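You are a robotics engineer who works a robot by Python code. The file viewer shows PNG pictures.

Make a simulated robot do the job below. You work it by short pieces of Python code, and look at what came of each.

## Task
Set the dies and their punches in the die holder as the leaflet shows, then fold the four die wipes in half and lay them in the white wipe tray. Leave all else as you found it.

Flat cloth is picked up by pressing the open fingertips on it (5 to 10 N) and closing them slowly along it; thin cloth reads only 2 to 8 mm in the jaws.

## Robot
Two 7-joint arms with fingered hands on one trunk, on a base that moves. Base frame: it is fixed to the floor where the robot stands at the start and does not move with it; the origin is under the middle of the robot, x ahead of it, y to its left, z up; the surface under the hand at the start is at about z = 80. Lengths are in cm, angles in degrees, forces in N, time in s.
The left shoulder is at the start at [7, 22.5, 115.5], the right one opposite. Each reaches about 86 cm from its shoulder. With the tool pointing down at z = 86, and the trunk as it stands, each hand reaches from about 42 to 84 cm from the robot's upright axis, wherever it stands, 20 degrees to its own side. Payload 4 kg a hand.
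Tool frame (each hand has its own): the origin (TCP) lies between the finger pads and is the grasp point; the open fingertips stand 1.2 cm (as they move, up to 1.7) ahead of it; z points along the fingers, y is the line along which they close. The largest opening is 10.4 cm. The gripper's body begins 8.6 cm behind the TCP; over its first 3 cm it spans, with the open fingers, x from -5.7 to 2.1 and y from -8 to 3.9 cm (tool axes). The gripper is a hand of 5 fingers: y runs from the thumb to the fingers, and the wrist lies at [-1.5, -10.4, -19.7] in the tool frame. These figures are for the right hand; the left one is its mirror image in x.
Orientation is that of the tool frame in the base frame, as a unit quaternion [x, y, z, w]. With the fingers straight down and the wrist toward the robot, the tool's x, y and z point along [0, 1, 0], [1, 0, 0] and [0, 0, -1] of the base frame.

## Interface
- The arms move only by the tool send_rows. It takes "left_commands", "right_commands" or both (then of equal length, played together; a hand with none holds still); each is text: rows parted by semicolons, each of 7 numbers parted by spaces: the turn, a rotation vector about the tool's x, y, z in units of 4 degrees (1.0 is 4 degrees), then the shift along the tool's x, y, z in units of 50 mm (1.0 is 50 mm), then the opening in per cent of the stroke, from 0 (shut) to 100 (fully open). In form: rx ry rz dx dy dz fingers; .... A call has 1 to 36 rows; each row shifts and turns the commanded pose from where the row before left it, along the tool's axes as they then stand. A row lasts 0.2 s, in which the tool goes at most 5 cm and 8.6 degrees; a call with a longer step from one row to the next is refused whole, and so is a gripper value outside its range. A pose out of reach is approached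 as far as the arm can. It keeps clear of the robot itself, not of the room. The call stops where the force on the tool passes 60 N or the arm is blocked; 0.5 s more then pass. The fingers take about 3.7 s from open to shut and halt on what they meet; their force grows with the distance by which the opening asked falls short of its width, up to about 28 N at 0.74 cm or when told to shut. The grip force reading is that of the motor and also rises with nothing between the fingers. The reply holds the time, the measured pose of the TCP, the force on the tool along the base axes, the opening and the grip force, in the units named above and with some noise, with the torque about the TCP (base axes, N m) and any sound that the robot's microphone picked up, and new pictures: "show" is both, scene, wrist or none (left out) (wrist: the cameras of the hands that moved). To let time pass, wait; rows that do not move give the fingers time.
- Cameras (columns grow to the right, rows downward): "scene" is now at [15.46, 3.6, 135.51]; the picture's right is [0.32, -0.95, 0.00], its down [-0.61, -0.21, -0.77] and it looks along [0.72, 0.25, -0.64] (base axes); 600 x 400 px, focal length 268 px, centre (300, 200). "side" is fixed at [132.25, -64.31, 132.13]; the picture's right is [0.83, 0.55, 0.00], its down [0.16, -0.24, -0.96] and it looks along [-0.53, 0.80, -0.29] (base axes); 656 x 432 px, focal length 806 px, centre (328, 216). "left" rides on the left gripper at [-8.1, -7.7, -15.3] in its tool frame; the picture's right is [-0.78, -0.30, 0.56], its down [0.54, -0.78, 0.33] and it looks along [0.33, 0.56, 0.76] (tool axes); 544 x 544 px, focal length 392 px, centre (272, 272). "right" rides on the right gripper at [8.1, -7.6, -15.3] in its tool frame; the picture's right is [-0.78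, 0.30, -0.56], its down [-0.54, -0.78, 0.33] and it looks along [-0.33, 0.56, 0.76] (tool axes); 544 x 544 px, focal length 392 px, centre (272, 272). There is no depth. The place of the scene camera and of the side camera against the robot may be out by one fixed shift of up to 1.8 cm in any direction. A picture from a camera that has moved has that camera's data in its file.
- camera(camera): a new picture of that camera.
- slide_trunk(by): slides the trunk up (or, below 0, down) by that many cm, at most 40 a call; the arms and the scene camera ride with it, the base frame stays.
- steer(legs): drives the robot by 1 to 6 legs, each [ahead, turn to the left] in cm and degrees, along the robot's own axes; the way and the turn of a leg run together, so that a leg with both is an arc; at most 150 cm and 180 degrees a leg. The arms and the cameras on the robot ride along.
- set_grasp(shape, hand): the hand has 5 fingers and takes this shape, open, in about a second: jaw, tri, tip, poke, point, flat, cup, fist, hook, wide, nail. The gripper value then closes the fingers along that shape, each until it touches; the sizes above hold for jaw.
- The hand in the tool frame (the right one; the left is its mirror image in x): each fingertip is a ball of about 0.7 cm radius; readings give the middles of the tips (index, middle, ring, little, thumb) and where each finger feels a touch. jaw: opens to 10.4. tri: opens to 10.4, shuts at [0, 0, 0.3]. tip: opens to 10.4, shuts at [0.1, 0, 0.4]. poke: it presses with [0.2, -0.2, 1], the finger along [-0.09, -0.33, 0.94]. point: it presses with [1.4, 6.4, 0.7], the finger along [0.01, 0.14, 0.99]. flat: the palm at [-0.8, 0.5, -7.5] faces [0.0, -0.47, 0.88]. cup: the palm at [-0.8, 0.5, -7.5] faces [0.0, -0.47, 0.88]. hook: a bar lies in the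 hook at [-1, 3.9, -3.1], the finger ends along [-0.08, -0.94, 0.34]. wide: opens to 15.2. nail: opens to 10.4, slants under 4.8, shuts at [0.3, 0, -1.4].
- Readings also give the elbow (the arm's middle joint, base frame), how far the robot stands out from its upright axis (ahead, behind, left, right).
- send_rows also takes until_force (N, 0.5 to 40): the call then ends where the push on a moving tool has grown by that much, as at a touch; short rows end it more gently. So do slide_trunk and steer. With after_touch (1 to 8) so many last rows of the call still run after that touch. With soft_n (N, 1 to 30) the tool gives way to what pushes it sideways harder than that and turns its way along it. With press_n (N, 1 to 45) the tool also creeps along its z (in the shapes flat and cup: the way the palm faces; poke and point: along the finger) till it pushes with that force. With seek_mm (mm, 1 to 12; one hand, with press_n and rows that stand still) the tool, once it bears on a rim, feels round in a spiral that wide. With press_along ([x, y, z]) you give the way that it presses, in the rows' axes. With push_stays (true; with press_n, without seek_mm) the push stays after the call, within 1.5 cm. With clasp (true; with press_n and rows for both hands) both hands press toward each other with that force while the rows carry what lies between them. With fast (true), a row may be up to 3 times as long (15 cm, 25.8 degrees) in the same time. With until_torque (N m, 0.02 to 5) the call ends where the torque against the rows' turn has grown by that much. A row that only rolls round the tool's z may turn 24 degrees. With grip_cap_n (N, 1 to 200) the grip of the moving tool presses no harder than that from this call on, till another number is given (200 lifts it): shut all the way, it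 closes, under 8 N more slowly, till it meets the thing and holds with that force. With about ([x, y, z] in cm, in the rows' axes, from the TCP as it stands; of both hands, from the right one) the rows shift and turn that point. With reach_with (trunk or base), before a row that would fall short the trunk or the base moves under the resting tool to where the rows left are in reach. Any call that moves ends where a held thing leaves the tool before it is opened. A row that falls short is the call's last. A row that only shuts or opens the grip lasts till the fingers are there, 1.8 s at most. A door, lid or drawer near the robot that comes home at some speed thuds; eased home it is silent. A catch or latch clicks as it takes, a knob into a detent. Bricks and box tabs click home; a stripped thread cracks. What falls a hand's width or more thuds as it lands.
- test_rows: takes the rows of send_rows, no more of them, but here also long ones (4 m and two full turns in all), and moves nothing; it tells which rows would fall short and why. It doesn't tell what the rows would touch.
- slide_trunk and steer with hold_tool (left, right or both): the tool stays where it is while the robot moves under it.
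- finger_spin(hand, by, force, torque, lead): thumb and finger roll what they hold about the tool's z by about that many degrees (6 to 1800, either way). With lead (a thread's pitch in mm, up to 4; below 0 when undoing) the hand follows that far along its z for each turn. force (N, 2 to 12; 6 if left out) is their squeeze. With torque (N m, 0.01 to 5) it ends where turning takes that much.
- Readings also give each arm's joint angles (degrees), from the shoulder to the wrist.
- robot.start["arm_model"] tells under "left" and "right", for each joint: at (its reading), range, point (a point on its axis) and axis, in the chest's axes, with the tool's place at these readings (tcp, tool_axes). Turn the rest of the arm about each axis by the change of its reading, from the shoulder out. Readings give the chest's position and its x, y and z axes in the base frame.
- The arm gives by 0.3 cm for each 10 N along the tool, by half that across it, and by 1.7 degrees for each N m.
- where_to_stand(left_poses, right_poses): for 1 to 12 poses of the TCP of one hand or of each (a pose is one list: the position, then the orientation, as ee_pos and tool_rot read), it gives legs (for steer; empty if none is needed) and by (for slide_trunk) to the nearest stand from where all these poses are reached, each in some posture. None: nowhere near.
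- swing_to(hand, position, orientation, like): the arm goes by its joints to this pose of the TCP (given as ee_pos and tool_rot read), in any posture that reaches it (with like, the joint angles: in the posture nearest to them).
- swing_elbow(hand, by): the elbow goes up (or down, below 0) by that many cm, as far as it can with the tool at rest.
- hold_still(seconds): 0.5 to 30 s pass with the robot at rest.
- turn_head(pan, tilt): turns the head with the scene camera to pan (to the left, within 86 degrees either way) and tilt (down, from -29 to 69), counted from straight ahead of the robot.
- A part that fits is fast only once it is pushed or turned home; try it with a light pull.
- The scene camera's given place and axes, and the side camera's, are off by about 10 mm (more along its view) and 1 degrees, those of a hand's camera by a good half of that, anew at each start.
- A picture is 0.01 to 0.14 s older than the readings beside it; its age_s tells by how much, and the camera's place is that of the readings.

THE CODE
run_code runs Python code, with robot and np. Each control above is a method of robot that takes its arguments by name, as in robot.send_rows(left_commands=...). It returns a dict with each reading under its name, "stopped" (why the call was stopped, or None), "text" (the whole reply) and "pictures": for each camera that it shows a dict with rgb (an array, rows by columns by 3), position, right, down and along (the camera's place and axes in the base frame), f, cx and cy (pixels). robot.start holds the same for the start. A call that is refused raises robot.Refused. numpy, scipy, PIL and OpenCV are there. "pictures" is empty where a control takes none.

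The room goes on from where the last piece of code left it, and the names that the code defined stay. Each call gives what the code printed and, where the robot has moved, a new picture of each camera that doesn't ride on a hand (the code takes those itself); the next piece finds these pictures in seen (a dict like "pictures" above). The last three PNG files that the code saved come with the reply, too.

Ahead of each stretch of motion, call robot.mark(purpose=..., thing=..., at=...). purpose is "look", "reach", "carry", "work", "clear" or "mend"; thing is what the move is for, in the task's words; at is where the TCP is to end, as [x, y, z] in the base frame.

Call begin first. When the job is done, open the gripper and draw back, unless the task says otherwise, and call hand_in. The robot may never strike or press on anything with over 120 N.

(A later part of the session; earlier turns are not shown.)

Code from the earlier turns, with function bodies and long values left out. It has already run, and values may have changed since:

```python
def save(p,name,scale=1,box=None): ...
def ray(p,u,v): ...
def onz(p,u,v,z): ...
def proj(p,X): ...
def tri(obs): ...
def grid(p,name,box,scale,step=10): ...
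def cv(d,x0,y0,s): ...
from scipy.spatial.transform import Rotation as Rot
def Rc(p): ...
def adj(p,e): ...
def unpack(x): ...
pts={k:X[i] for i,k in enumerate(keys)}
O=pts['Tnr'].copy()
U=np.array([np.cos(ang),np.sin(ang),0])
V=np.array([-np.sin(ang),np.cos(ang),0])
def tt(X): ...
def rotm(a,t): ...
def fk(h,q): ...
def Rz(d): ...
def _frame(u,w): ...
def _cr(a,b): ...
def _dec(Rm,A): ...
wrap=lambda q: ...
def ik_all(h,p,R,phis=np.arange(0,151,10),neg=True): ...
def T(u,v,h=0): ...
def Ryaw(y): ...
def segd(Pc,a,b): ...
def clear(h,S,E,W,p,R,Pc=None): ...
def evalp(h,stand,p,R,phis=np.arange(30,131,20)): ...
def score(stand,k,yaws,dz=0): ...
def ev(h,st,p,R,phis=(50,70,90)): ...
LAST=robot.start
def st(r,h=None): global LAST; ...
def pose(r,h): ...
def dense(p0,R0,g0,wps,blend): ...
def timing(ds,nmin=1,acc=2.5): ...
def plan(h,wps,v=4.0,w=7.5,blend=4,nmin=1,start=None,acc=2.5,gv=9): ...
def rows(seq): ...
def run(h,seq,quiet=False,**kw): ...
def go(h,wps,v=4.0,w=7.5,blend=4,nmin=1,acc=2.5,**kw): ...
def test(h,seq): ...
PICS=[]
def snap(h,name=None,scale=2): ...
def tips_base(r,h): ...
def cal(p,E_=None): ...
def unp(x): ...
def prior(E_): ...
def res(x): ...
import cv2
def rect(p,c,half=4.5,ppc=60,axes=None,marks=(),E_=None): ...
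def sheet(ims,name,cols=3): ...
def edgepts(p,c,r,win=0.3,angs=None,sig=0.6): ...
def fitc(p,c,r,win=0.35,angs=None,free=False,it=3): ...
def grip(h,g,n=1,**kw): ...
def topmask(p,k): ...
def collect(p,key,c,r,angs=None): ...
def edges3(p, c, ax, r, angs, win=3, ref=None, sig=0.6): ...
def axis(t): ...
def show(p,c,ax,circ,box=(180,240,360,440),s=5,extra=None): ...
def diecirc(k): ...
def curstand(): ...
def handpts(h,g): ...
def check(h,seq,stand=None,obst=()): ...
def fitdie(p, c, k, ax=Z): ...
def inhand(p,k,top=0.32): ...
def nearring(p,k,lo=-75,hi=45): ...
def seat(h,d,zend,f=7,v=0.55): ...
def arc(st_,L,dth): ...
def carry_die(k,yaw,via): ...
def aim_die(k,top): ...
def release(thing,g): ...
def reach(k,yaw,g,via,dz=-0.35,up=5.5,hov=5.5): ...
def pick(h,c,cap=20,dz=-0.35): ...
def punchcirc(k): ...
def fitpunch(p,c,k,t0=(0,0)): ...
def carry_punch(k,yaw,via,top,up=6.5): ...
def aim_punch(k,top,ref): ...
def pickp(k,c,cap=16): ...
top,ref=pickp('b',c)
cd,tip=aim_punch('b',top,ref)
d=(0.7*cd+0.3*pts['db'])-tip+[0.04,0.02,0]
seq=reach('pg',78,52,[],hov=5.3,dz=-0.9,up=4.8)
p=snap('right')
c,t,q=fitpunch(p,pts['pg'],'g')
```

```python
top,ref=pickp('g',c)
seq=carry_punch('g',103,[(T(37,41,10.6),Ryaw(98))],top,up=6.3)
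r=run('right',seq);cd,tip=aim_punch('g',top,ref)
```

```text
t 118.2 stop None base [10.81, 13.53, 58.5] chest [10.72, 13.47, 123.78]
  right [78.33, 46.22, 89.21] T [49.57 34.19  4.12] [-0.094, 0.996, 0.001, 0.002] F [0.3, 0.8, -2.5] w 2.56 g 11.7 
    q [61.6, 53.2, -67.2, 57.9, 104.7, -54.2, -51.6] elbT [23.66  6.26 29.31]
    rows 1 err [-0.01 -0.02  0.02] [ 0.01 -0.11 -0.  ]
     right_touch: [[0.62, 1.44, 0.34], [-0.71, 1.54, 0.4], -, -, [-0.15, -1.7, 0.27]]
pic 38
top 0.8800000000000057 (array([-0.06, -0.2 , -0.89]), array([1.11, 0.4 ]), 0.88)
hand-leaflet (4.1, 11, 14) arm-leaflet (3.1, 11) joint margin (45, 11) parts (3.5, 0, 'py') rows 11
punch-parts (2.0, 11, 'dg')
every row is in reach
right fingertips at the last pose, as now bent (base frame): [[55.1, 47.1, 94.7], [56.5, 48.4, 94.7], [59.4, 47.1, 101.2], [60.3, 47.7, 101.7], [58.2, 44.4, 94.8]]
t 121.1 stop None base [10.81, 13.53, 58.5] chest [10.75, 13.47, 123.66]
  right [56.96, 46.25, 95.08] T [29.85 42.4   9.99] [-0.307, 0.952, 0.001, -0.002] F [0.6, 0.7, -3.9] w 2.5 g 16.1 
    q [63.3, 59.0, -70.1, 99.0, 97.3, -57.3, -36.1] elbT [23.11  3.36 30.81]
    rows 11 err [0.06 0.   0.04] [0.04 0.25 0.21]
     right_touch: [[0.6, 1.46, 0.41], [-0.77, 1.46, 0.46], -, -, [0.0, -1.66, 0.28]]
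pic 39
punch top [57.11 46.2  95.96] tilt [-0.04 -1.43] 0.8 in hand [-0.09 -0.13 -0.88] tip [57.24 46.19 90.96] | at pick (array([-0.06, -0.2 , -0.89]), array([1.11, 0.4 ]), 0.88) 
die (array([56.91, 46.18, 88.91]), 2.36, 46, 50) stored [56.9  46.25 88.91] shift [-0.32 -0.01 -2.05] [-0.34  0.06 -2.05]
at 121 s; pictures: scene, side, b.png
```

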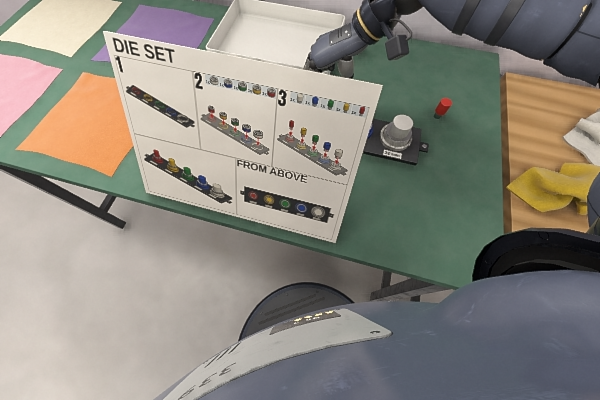

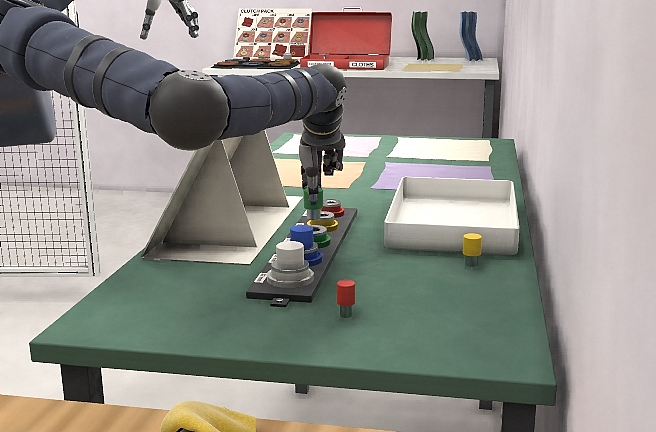

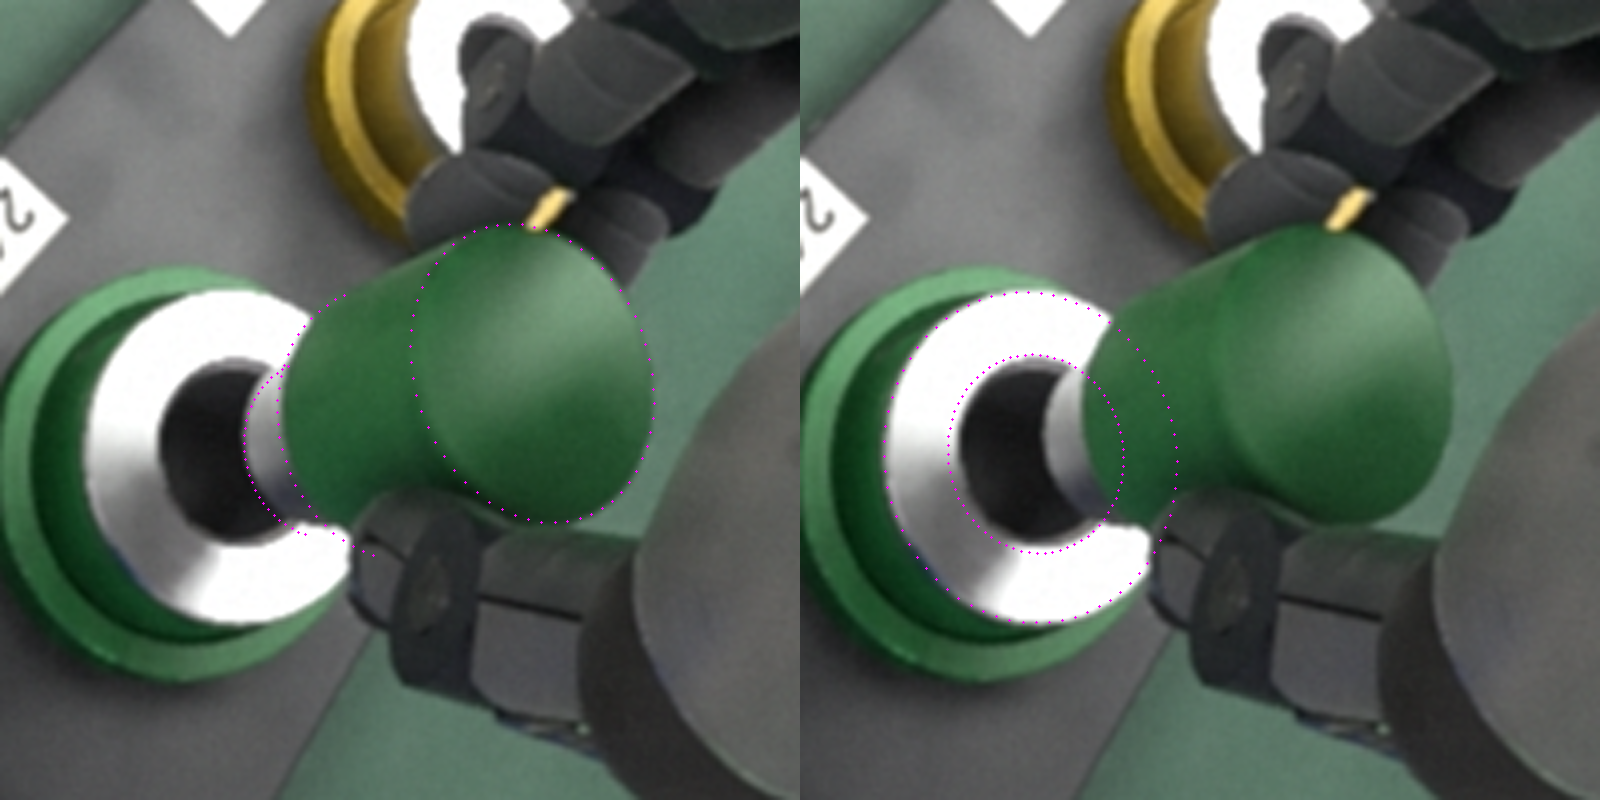

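```python
d=(0.7*cd+0.3*pts['dg'])-np.array([57.16,46.2,0])
r=seat('right',d*0.9,91.91-top-0.2,f=8)
p=snap('right');save(p,'a.png',3,(120,200,420,500));print(fitpunch(p,p['tool'][0]+[0,0,top],'g'))
```

```text
t 123.4 stop None base [10.81, 13.53, 58.5] chest [10.71, 13.44, 123.8]
  right [56.67, 46.24, 90.98] T [29.58 42.51  5.89] [-0.307, 0.952, 0.0, -0.002] F [1.1, 0.8, -1.4] w 2.5 g 16.0 
    q [60.0, 57.7, -72.5, 96.8, 95.9, -52.6, -38.6] elbT [22.85  3.79 29.61]
    rows 10 err [-0.06 -0.01  0.15] [-0.11 -0.04  0.  ]
     right_touch: [[0.55, 1.35, 0.48], [-0.66, 1.48, 0.39], -, -, [0.02, -1.76, 0.35]]
pic 40
(array([56.81, 46.24, 91.86]), array([-2.13, -1.8 ]), 0.73)
at 123 s; pictures: scene, side, a.png
```

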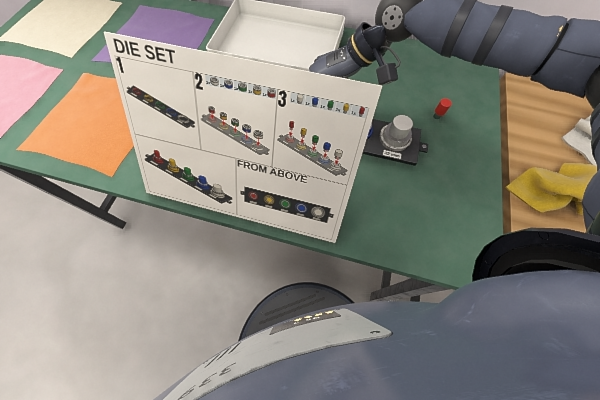

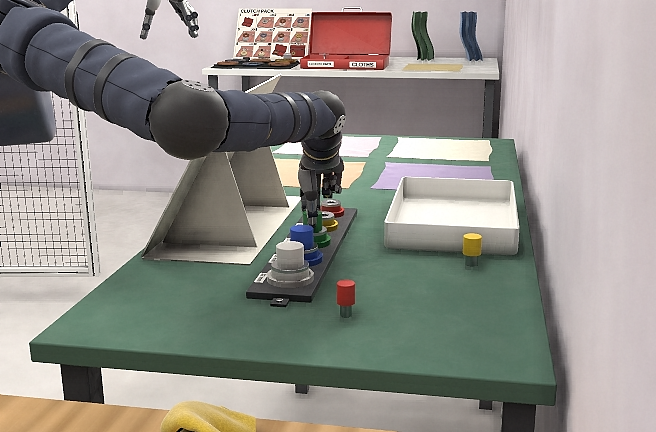

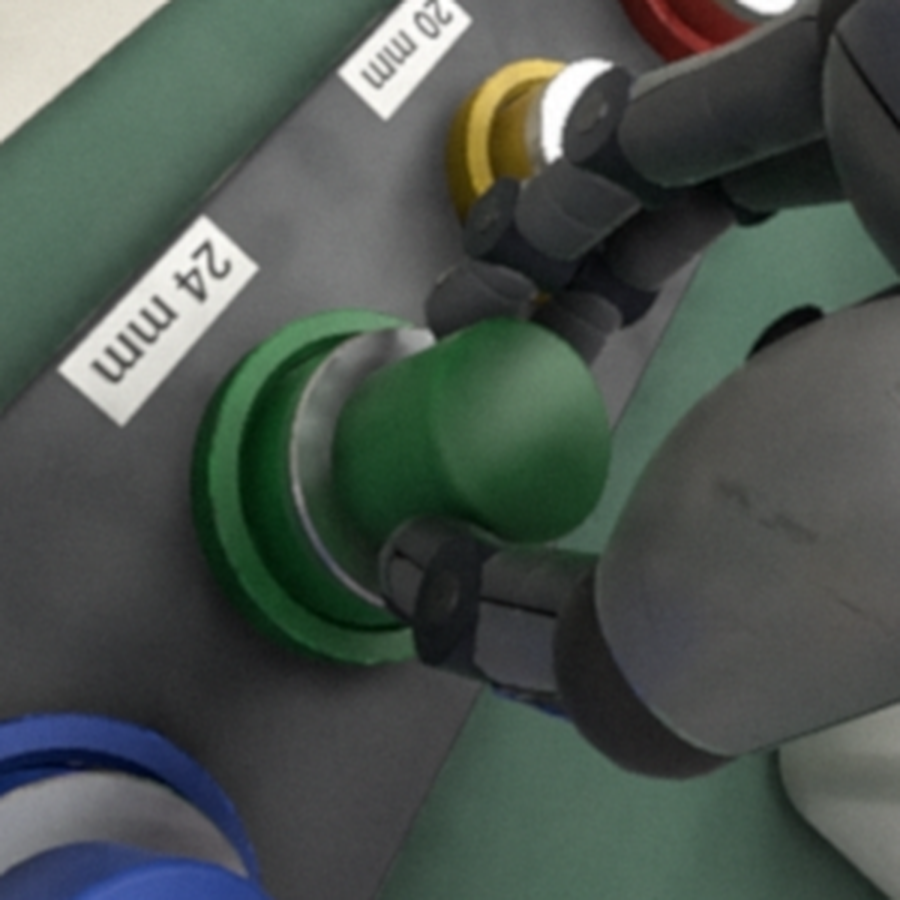

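```python
p=release('green punch',48);pts['pg']=pts['dg']+[0,0,3.0];print(fitpunch(p,pts['pg'],'g'))
seq=reach('py',42,48,[(T(38,41,11),Ryaw(85))],hov=5.3,dz=-0.9,up=4.8)
r=run('right',seq)
p=snap('right');save(p,'a.png',1.5);c,t,q=fitpunch(p,pts['py'],'y');print(c,t,q,c-pts['py'])
```

```text
t 125.1 stop None base [10.81, 13.53, 58.5] chest [10.72, 13.46, 123.79]
  right [56.67, 46.26, 90.86] T [29.58 42.52  5.77] [-0.307, 0.952, 0.001, -0.002] F [0.5, 0.5, -0.4] w 5.0 g 0.1 
    q [59.9, 57.7, -72.6, 96.7, 95.9, -52.5, -38.7] elbT [22.85  3.79 29.51]
    [[0.93, 3.19, 0.38], [-0.85, 3.37, 0.36], [-2.52, -0.63, -5.72], [-3.73, -0.76, -6.24], [0.04, -3.31, 0.31]]
pic 41
(array([56.84, 46.16, 91.91]), array([-0.43, -0.68]), 0.83)
hand-leaflet (4.6, 1, 14) arm-leaflet (3.6, 1) joint margin (42, 13) parts (0.6, 0, 'pg') rows 13
every row is in reach
right fingertips at the last pose, as now bent (base frame): [[83.9, 57.0, 88.8], [85.5, 56.4, 88.8], [85.2, 52.1, 94.9], [86.3, 51.5, 95.4], [81.9, 50.8, 88.9]]
t 128.5 stop None base [10.81, 13.53, 58.5] chest [10.72, 13.46, 123.72]
  right [83.24, 53.82, 89.23] T [57.02 39.32  4.14] [0.221, 0.975, 0.0, -0.002] F [0.1, 1.1, -1.4] w 5.0 g 0.1 
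    q [68.6, 40.4, -72.9, 44.1, 80.2, -43.6, -5.5] elbT [25.1  13.9  29.51]
    rows 15 err [-0.01 -0.07  0.03] [ 0.05  0.22 -0.08]
pic 42
[83.04 53.97 90.1 ] [-0.32 -0.36] 0.99 [-0.21  0.08  0.  ]
at 129 s; pictures: scene, side, a.png
```

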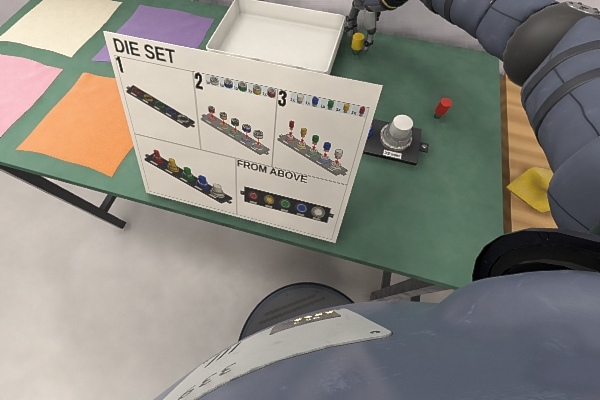

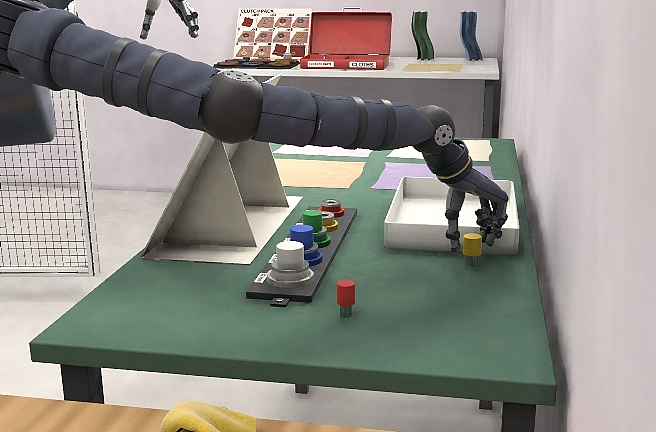

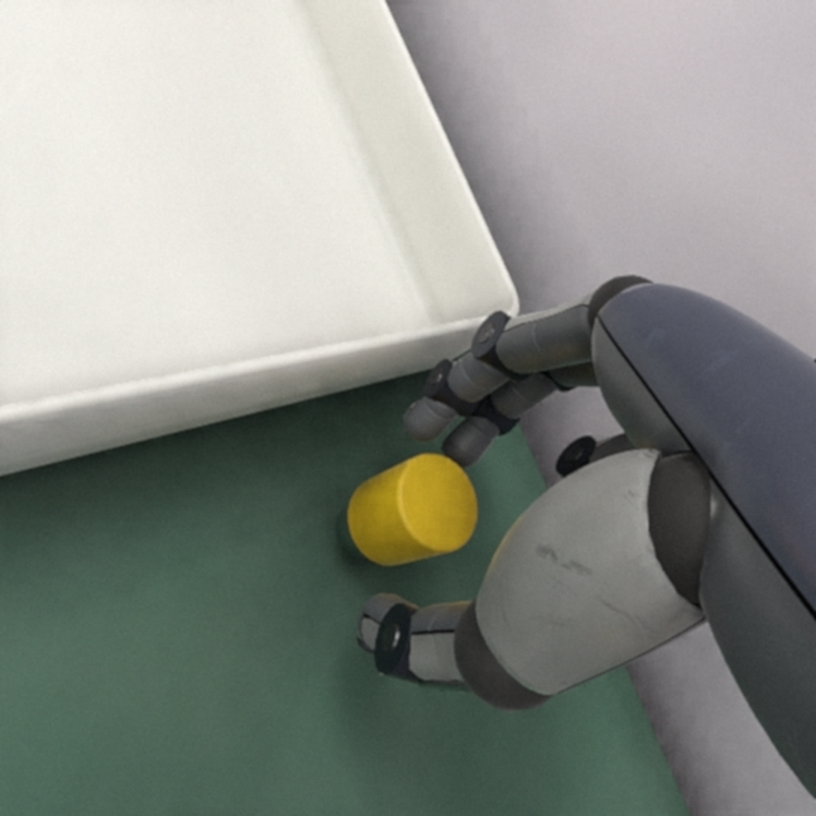

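```python
top,ref=pickp('y',c)
seq=carry_punch('y',104,[(T(37,47,11.2),Ryaw(96))],top,up=7.3)
r=run('right',seq);cd,tip=aim_punch('y',top,ref)
```

```text
t 130.6 stop None base [10.81, 13.53, 58.5] chest [10.72, 13.47, 123.71]
  right [83.03, 53.95, 89.22] T [56.88 39.52  4.13] [0.221, 0.975, -0.001, -0.001] F [0.6, 1.6, -1.5] w 2.21 g 12.7 
    q [68.5, 40.5, -73.1, 44.7, 79.8, -43.5, -4.8] elbT [25.1  13.9  29.51]
    rows 2 err [-0.01 -0.02 -0.01] [-0.14 -0.09  0.  ]
     right_touch: [[0.54, 1.29, 0.39], [-0.8, 1.37, 0.45], -, -, [-0.1, -1.45, 0.3]]
pic 43
top 0.8700000000000006 (array([-0.13, -0.21, -0.88]), array([ 2.86, -0.67]), 0.96)
hand-leaflet (4.2, 15, 14) arm-leaflet (3.2, 15) joint margin (43, 0) parts (3.7, 13, 'pg') rows 15
punch-parts (2.0, 15, 'dy')
every row is in reach
right fingertips at the last pose, as now bent (base frame): [[51.9, 55.1, 94.6], [53.1, 56.4, 94.6], [55.9, 55.3, 101.0], [56.9, 55.9, 101.5], [54.7, 52.8, 94.7]]
t 134.1 stop None base [10.81, 13.53, 58.5] chest [10.74, 13.47, 123.63]
  right [53.57, 54.37, 94.93] T [29.83 51.2   9.84] [-0.311, 0.951, -0.003, 0.001] F [0.6, -0.3, -4.2] w 2.16 g 16.1 
    q [68.0, 44.3, -72.9, 88.3, 92.6, -58.4, -31.5] elbT [25.03 11.65 29.71]
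    rows 15 err [ 0.07  0.01 -0.12] [-0.29 -0.22 -0.32]
     right_touch: [[0.63, 1.15, 0.32], [-0.82, 1.53, 0.43], -, -, [-0.09, -1.4, 0.31]]
pic 44
punch top [53.85 54.46 95.8 ] tilt [2.02 1.88] 0.89 in hand [-0.28 -0.09 -0.87] tip [53.68 54.64 90.81] | at pick (array([-0.13, -0.21, -0.88]), array([ 2.86, -0.67]), 0.96) 
die (array([53.54, 54.28, 88.91]), 2.11, 43, 50) stored [53.5  54.36 88.91] shift [-0.14 -0.36 -1.9 ] [-0.18 -0.28 -1.9 ]
at 134 s; pictures: scene, side, b.png
```

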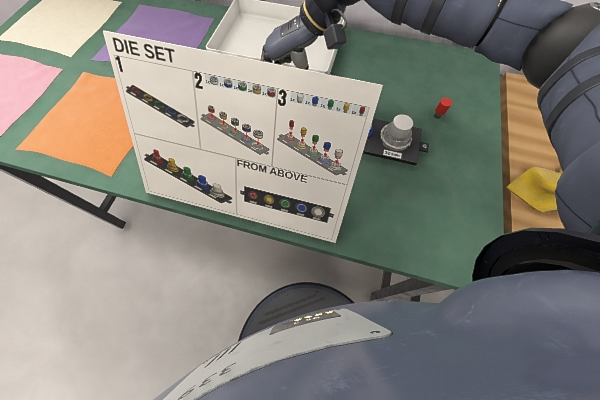

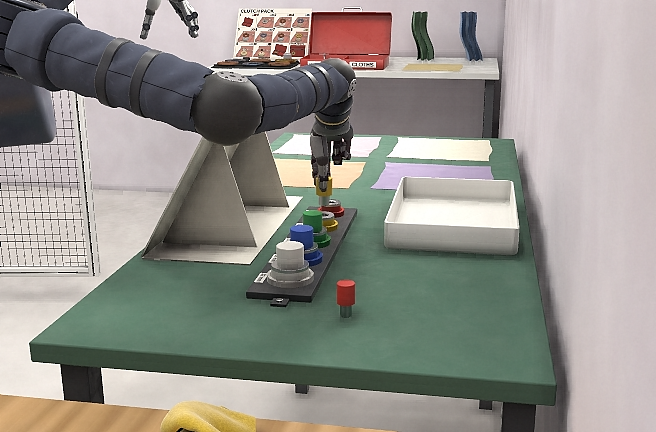

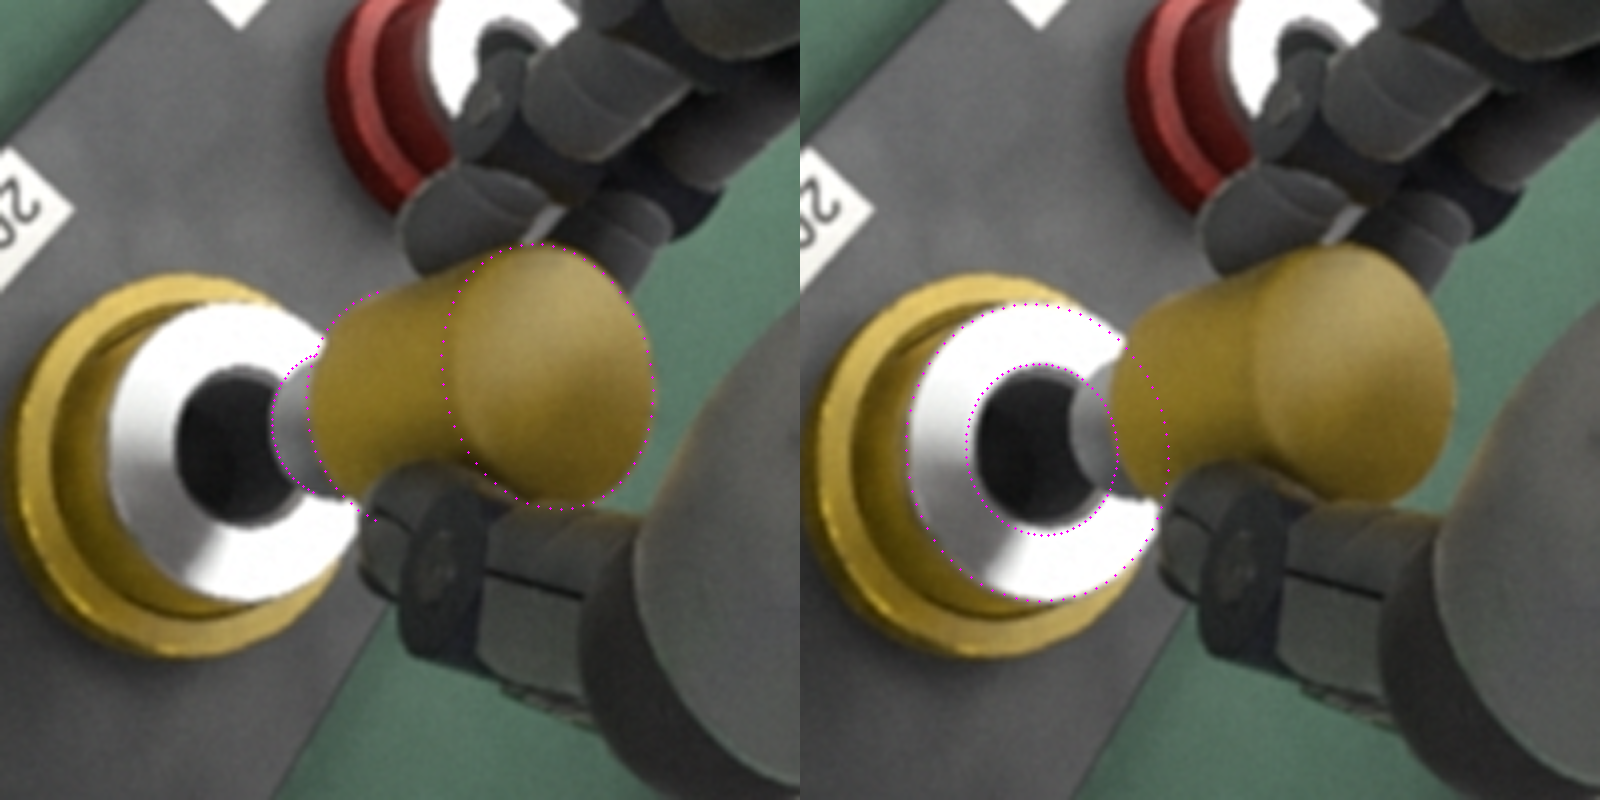

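```python
def seatp(tip,target,t,top,f=8):
    p0,R0=pose(LAST,'right');Q=Rot.from_rotvec(np.radians([-t[0],-t[1],0])).as_matrix()
    d=(target-tip)*0.9;d[2]=-1.2
    a=tip+d+Q@(p0-tip);b=a.copy();b[2]=91.91-top-0.2
    return go('right',[(a,Q@R0),(b,)],v=0.55,w=1.2,blend=0.3,until_force=f,acc=1.5)
r=seatp(tip,0.7*cd+0.3*pts['dy'],np.array([2.0,1.9])*0.9,top)
p=snap('right');save(p,'a.png',3,(120,200,420,500));print(fitpunch(p,p['tool'][0]+[0.1,0.1,top],'y'))
```

```text
t 136.5 stop None base [10.81, 13.53, 58.5] chest [10.71, 13.46, 123.63]
  right [53.29, 54.24, 90.97] T [29.52 51.19  5.88] [-0.313, 0.949, -0.02, 0.011] F [0.3, 1.2, -2.0] w 2.16 g 16.2 
    q [65.2, 42.5, -74.6, 86.4, 89.2, -56.5, -32.1] elbT [24.72 12.43 28.31]
    rows 10 err [-0.02  0.04  0.13] [0.3  0.02 0.29]
     right_touch: [[0.54, 1.18, 0.43], [-0.77, 1.48, 0.37], -, -, [-0.18, -1.43, 0.23]]
pic 45
(array([53.55, 54.39, 91.84]), array([0.45, 0.03]), 0.79)
at 136 s; pictures: scene, side, a.png
```

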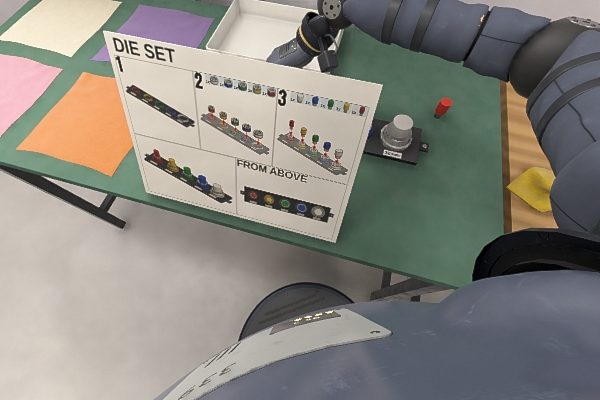

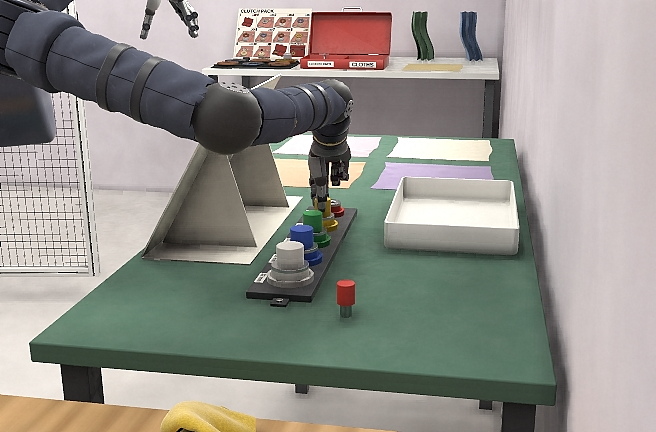

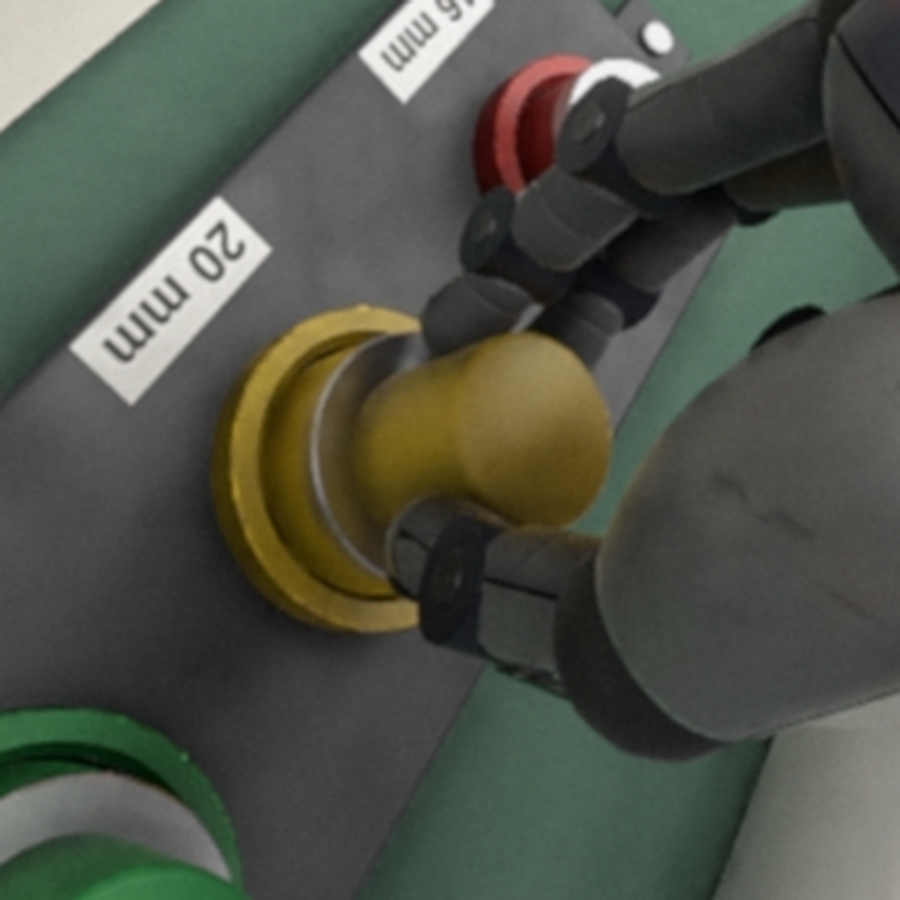

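```python
p=release('yellow punch',45);pts['py']=pts['dy']+[0,0,3.0];print(fitpunch(p,pts['py'],'y'))
seq=reach('pr',95,44,[(T(35,38,11),Ryaw(100))],hov=5.3,dz=-0.9,up=4.8)
r=run('right',seq)
p=snap('right');save(p,'a.png',1.5);c,t,q=fitpunch(p,pts['pr'],'r');print(c,t,q,c-pts['pr'])
```

```text
t 138.2 stop None base [10.81, 13.53, 58.5] chest [10.72, 13.46, 123.63]
  right [53.29, 54.25, 90.85] T [29.52 51.2   5.76] [-0.313, 0.949, -0.02, 0.011] F [1.3, 1.2, -1.9] w 4.66 g 0.1 
    q [65.1, 42.4, -74.7, 86.3, 89.1, -56.4, -32.1] elbT [24.62 12.47 28.21]
    [[0.95, 3.08, 0.43], [-0.88, 3.01, 0.44], [-2.47, -0.67, -5.56], [-3.57, -0.74, -6.31], [0.02, -3.06, 0.27]]
pic 46
(array([53.57, 54.35, 91.91]), array([-0.43, -0.  ]), 0.67)
hand-leaflet (3.9, 1, 14) arm-leaflet (2.9, 1) joint margin (46, 11) parts (0.8, 0, 'py') rows 15
every row is in reach
right fingertips at the last pose, as now bent (base frame): [[74.3, 27.6, 88.9], [75.9, 28.4, 88.9], [79.0, 25.9, 94.9], [80.1, 26.3, 95.6], [78.0, 22.5, 89.0]]
t 141.9 stop None base [10.81, 13.53, 58.5] chest [10.73, 13.44, 123.77]
  right [76.48, 25.29, 89.25] T [39.84 15.56  4.16] [-0.239, 0.971, -0.001, -0.001] F [0.4, 1.3, -0.4] w 4.66 g 0.1 
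    q [45.8, 82.4, -66.3, 78.5, 128.3, -58.2, -82.5] elbT [16.41 -7.83 35.01]
    rows 17 err [-0.06 -0.09  0.04] [-0.14  0.08  0.12]
pic 47
[76.67 25.34 90.11] [ 0.09 -0.66] 0.91 [ 0.13 -0.03  0.  ]
at 142 s; pictures: scene, side, a.png
```

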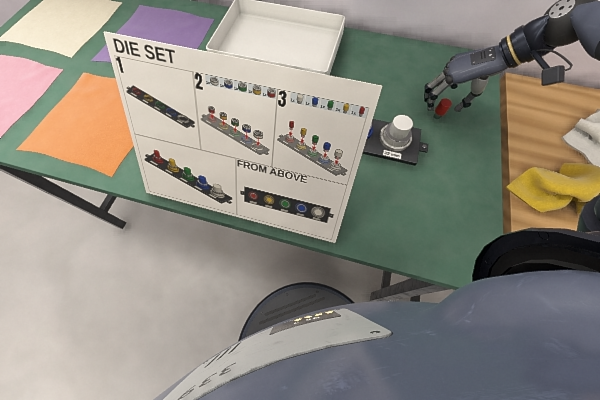

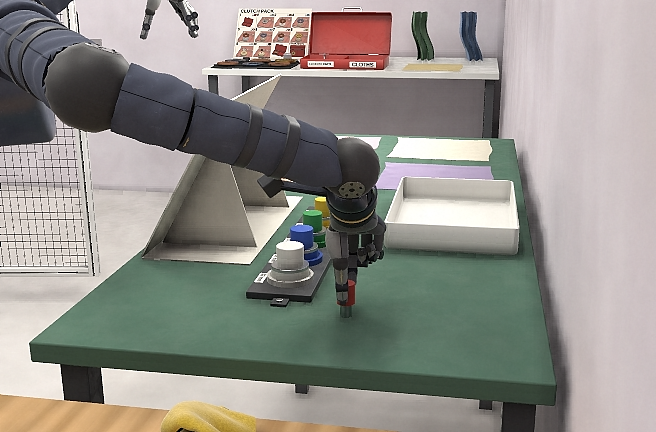

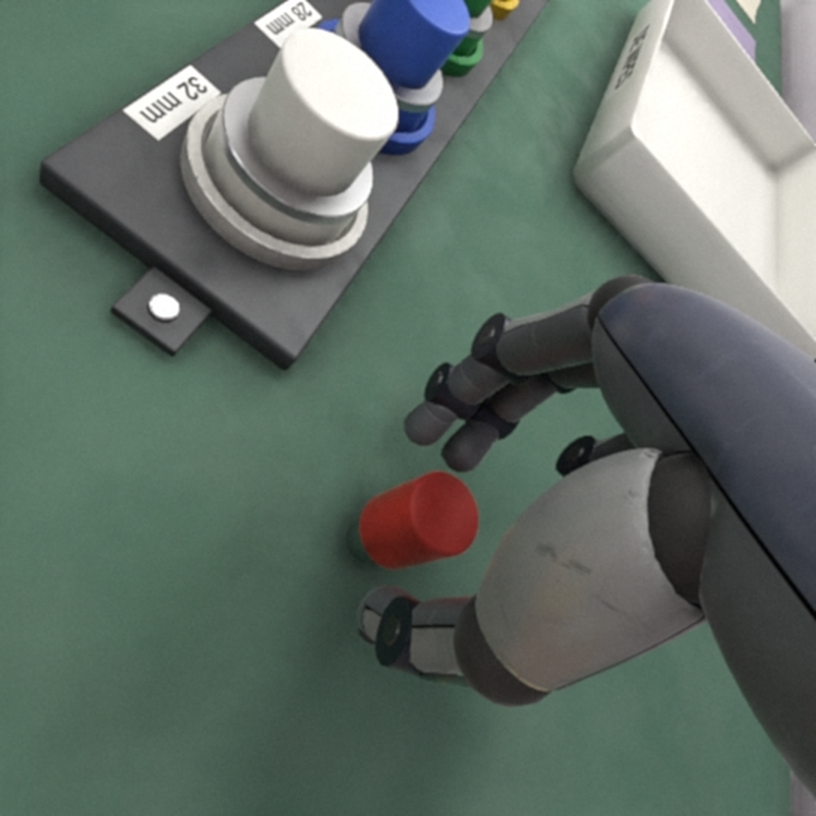

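```python
p0,R0=pose(LAST,'right');off=R0@np.array([0.05,0.18,0]);off[2]=0
r=pick('right',c+off,cap=15,dz=-1.0);p=snap('right');ref=fitpunch(p,c,'r');p0,R0=p['tool'];top=90.11-p0[2]-0.02;ref=(R0.T@(ref[0]-p0),ref[1],ref[2]);print(top,ref)
seq=carry_punch('r',105,[(T(35.5,56,11.8),Ryaw(104))],top,up=7.5)
r=run('right',seq);cd,tip=aim_punch('r',top,ref)
```

```text
t 144.2 stop None base [10.81, 13.53, 58.5] chest [10.73, 13.44, 123.77]
  right [76.61, 25.49, 89.12] T [40.04 15.7   4.03] [-0.239, 0.971, -0.001, 0.0] F [-0.1, 0.7, -0.7] w 1.87 g 10.7 
    q [46.0, 82.0, -66.2, 78.0, 128.0, -58.3, -82.4] elbT [16.48 -7.65 34.81]
    rows 2 err [0.07 0.01 0.01] [ 0.03 -0.11  0.  ]
     right_touch: [[0.7, 1.14, 0.3], [-0.71, 1.21, 0.42], -, -, [0.04, -1.2, 0.33]]
pic 48
0.9699999999999949 (array([-0.04, -0.04, -0.99]), array([-1.22, -0.52]), 0.9)
hand-leaflet (4.3, 19, 14) arm-leaflet (3.3, 19) joint margin (45, 4) parts (3.8, 18, 'py') rows 19
punch-parts (2.0, 19, 'dr')
every row is in reach
right fingertips at the last pose, as now bent (base frame): [[48.5, 63.2, 94.6], [49.9, 64.3, 94.6], [52.6, 63.5, 101.0], [53.5, 64.1, 101.6], [51.2, 61.1, 94.7]]
t 148.5 stop None base [10.81, 13.53, 58.5] chest [10.74, 13.48, 123.68]
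  right [50.18, 62.54, 94.97] T [29.83 60.05  9.88] [-0.319, 0.948, 0.001, 0.0] F [1.6, -0.2, -3.8] w 1.7 g 14.5 
    q [71.7, 29.2, -74.7, 72.3, 92.5, -58.6, -33.5] elbT [24.81 20.51 29.71]
    rows 19 err [0.1  0.07 0.02] [ 0.11  0.04 -0.34]
     right_touch: [[0.6, 1.13, 0.4], [-0.73, 1.17, 0.45], -, -, [-0.03, -1.26, 0.26]]
pic 49
punch top [50.28 62.52 95.94] tilt [ 0.63 -0.27] 0.9 in hand [-0.07 -0.07 -0.97] tip [50.3  62.58 90.94] | at pick (array([-0.04, -0.04, -0.99]), array([-1.22, -0.52]), 0.9) 
die (array([50.1 , 62.39, 88.91]), 1.86, 50, 50) stored [50.08 62.47 88.91] shift [-0.2  -0.19 -2.03] [-0.22 -0.11 -2.03]
at 148 s; pictures: scene, side, b.png
```

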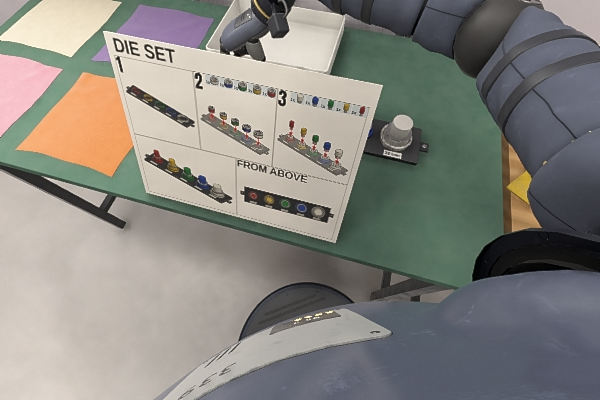

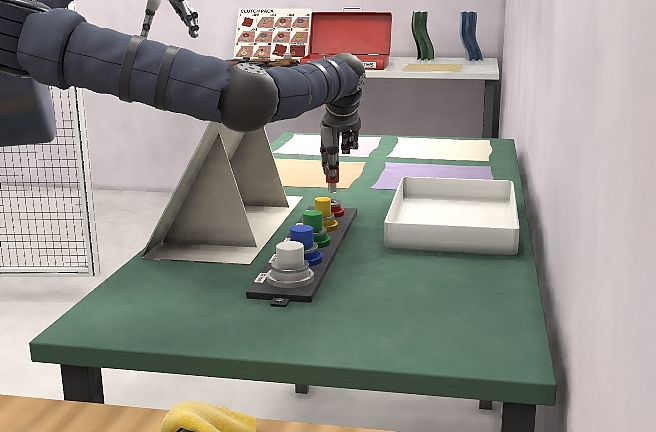

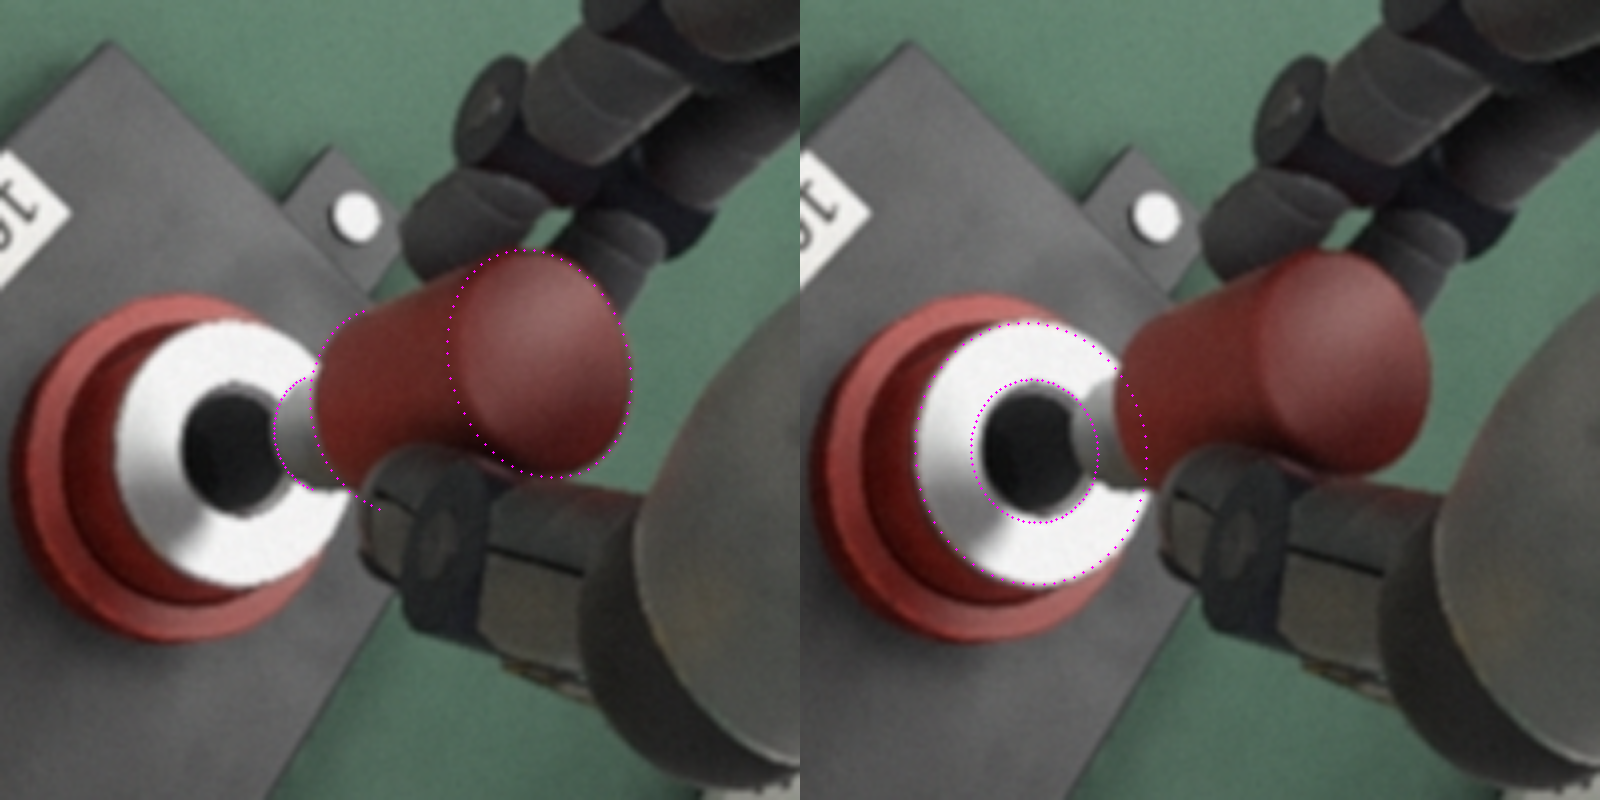

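```python
r=seatp(tip,0.7*cd+0.3*pts['dr'],np.array([0,0]),top)
p=snap('right');save(p,'a.png',3,(120,200,420,500));print(fitpunch(p,p['tool'][0]+[0.1,0,top],'r'))
```

```text
t 150.8 stop None base [10.81, 13.53, 58.5] chest [10.68, 13.43, 123.69]
  right [49.93, 62.4, 90.91] T [29.54 60.01  5.82] [-0.319, 0.948, 0.002, -0.001] F [-0.5, 0.8, 0.8] w 1.72 g 14.8 
    q [67.7, 28.2, -74.9, 70.2, 91.2, -55.4, -36.2] elbT [24.13 20.69 27.71]
    rows 10 err [-0.07  0.01  0.17] [0.07 0.15 0.  ]
     right_touch: [[0.58, 0.96, 0.36], [-0.72, 1.23, 0.43], -, -, [-0.14, -1.35, 0.33]]
pic 50
(array([50.09, 62.29, 91.88]), array([4.14, 0.31]), 0.82)
at 151 s; pictures: scene, side, a.png
```

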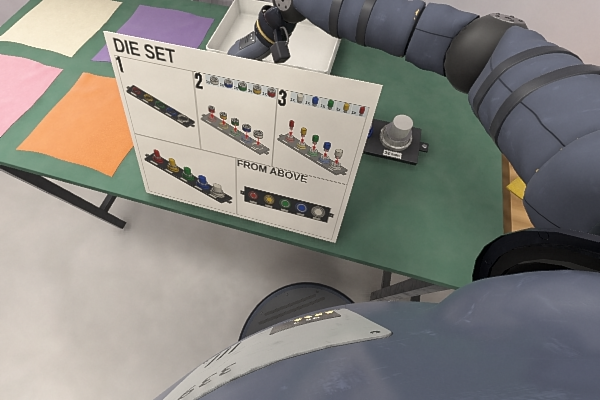

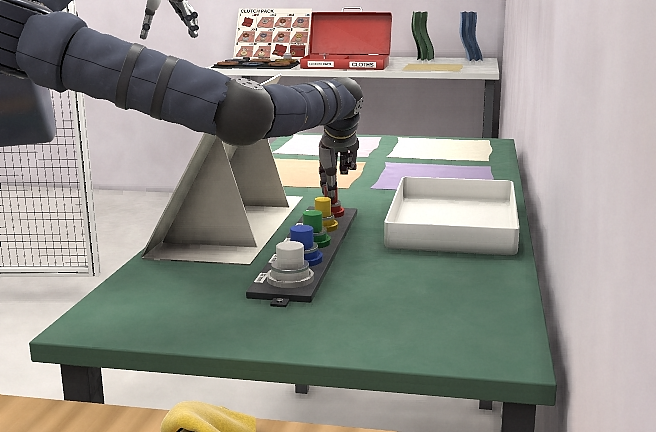

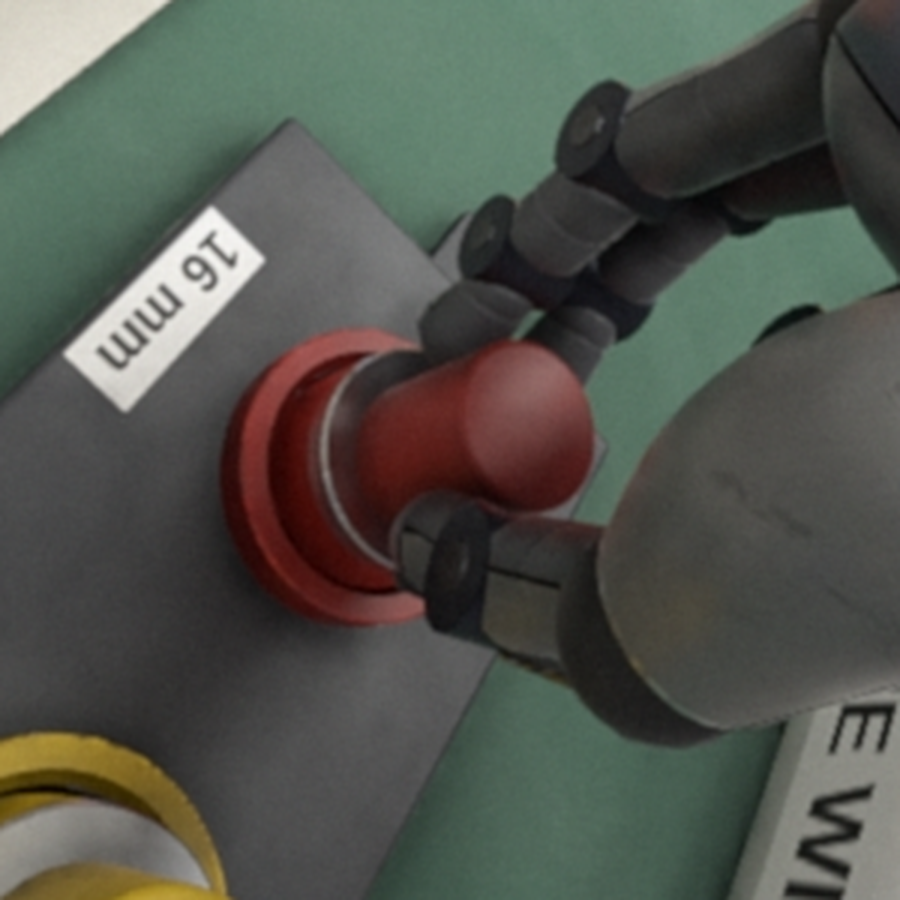

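```python
p=release('red punch',42);pts['pr']=pts['dr']+[0,0,3.0];print(fitpunch(p,pts['pr'],'r'))
S3=robot.camera(camera='scene')['pictures']['scene'];S3['cam']='scene'
L3=snap('left','c.png',1.5)
def topview(p,u0,u1,v0,v1,ppc=12,h=0.1,step=5):
    q=cal(p);us=u1-(np.arange(int((u1-u0)*ppc))+.5)/ppc;vs=v1-(np.arange(int((v1-v0)*ppc))+.5)/ppc
    X=O+np.array([0,0,h])+us[:,None,None]*U+vs[None,:,None]*V
    uv=proj(q,X)-0.5;bad=((X-q['position'])@q['along'])<1;uv[bad]=-100
    im=cv2.remap(np.ascontiguousarray(p['rgb']),uv[...,0].astype(np.float32),uv[...,1].astype(np.float32),cv2.INTER_CUBIC)
    for u in range(int(np.ceil(u0/step)*step),int(u1)+1,step):
        for v in range(int(np.ceil(v0/step)*step),int(v1)+1,step):
            cv2.drawMarker(im,(int((v1-v)*ppc),int((u1-u)*ppc)),(0,0,0),cv2.MARKER_CROSS,5,1)
        cv2.putText(im,str(u),(2,int((u1-u)*ppc)+4),0,0.45,(255,0,0),1,cv2.LINE_AA)
    for v in range(int(np.ceil(v0/step)*step),int(v1)+1,step): cv2.putText(im,str(v),(int((v1-v)*ppc)-12,12),0,0.45,(255,0,0),1,cv2.LINE_AA)
    return im
sheet([topview(S3,-5,72,40,150)],'a.png',1);sheet([topview(PICS[-1],-5,72,40,150)],'b.png',1)
```

```text
t 152.3 stop None base [10.81, 13.53, 58.5] chest [10.72, 13.46, 123.68]
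  right [49.93, 62.42, 90.77] T [29.55 60.03  5.68] [-0.319, 0.948, 0.002, -0.001] F [0.2, 0.5, -0.4] w 4.28 g 0.0 
    q [67.6, 28.1, -74.9, 70.1, 91.1, -55.4, -36.1] elbT [24.17 20.78 27.61]
    [[0.88, 2.81, 0.36], [-0.81, 2.91, 0.44], [-2.53, -0.72, -5.6], [-3.73, -0.9, -6.09], [-0.01, -2.96, 0.34]]
pic 51
(array([50.14, 62.42, 91.91]), array([-2.42,  0.49]), 0.64)
pic 52
at 152 s; pictures: scene, side, c.png, a.png, b.png
```

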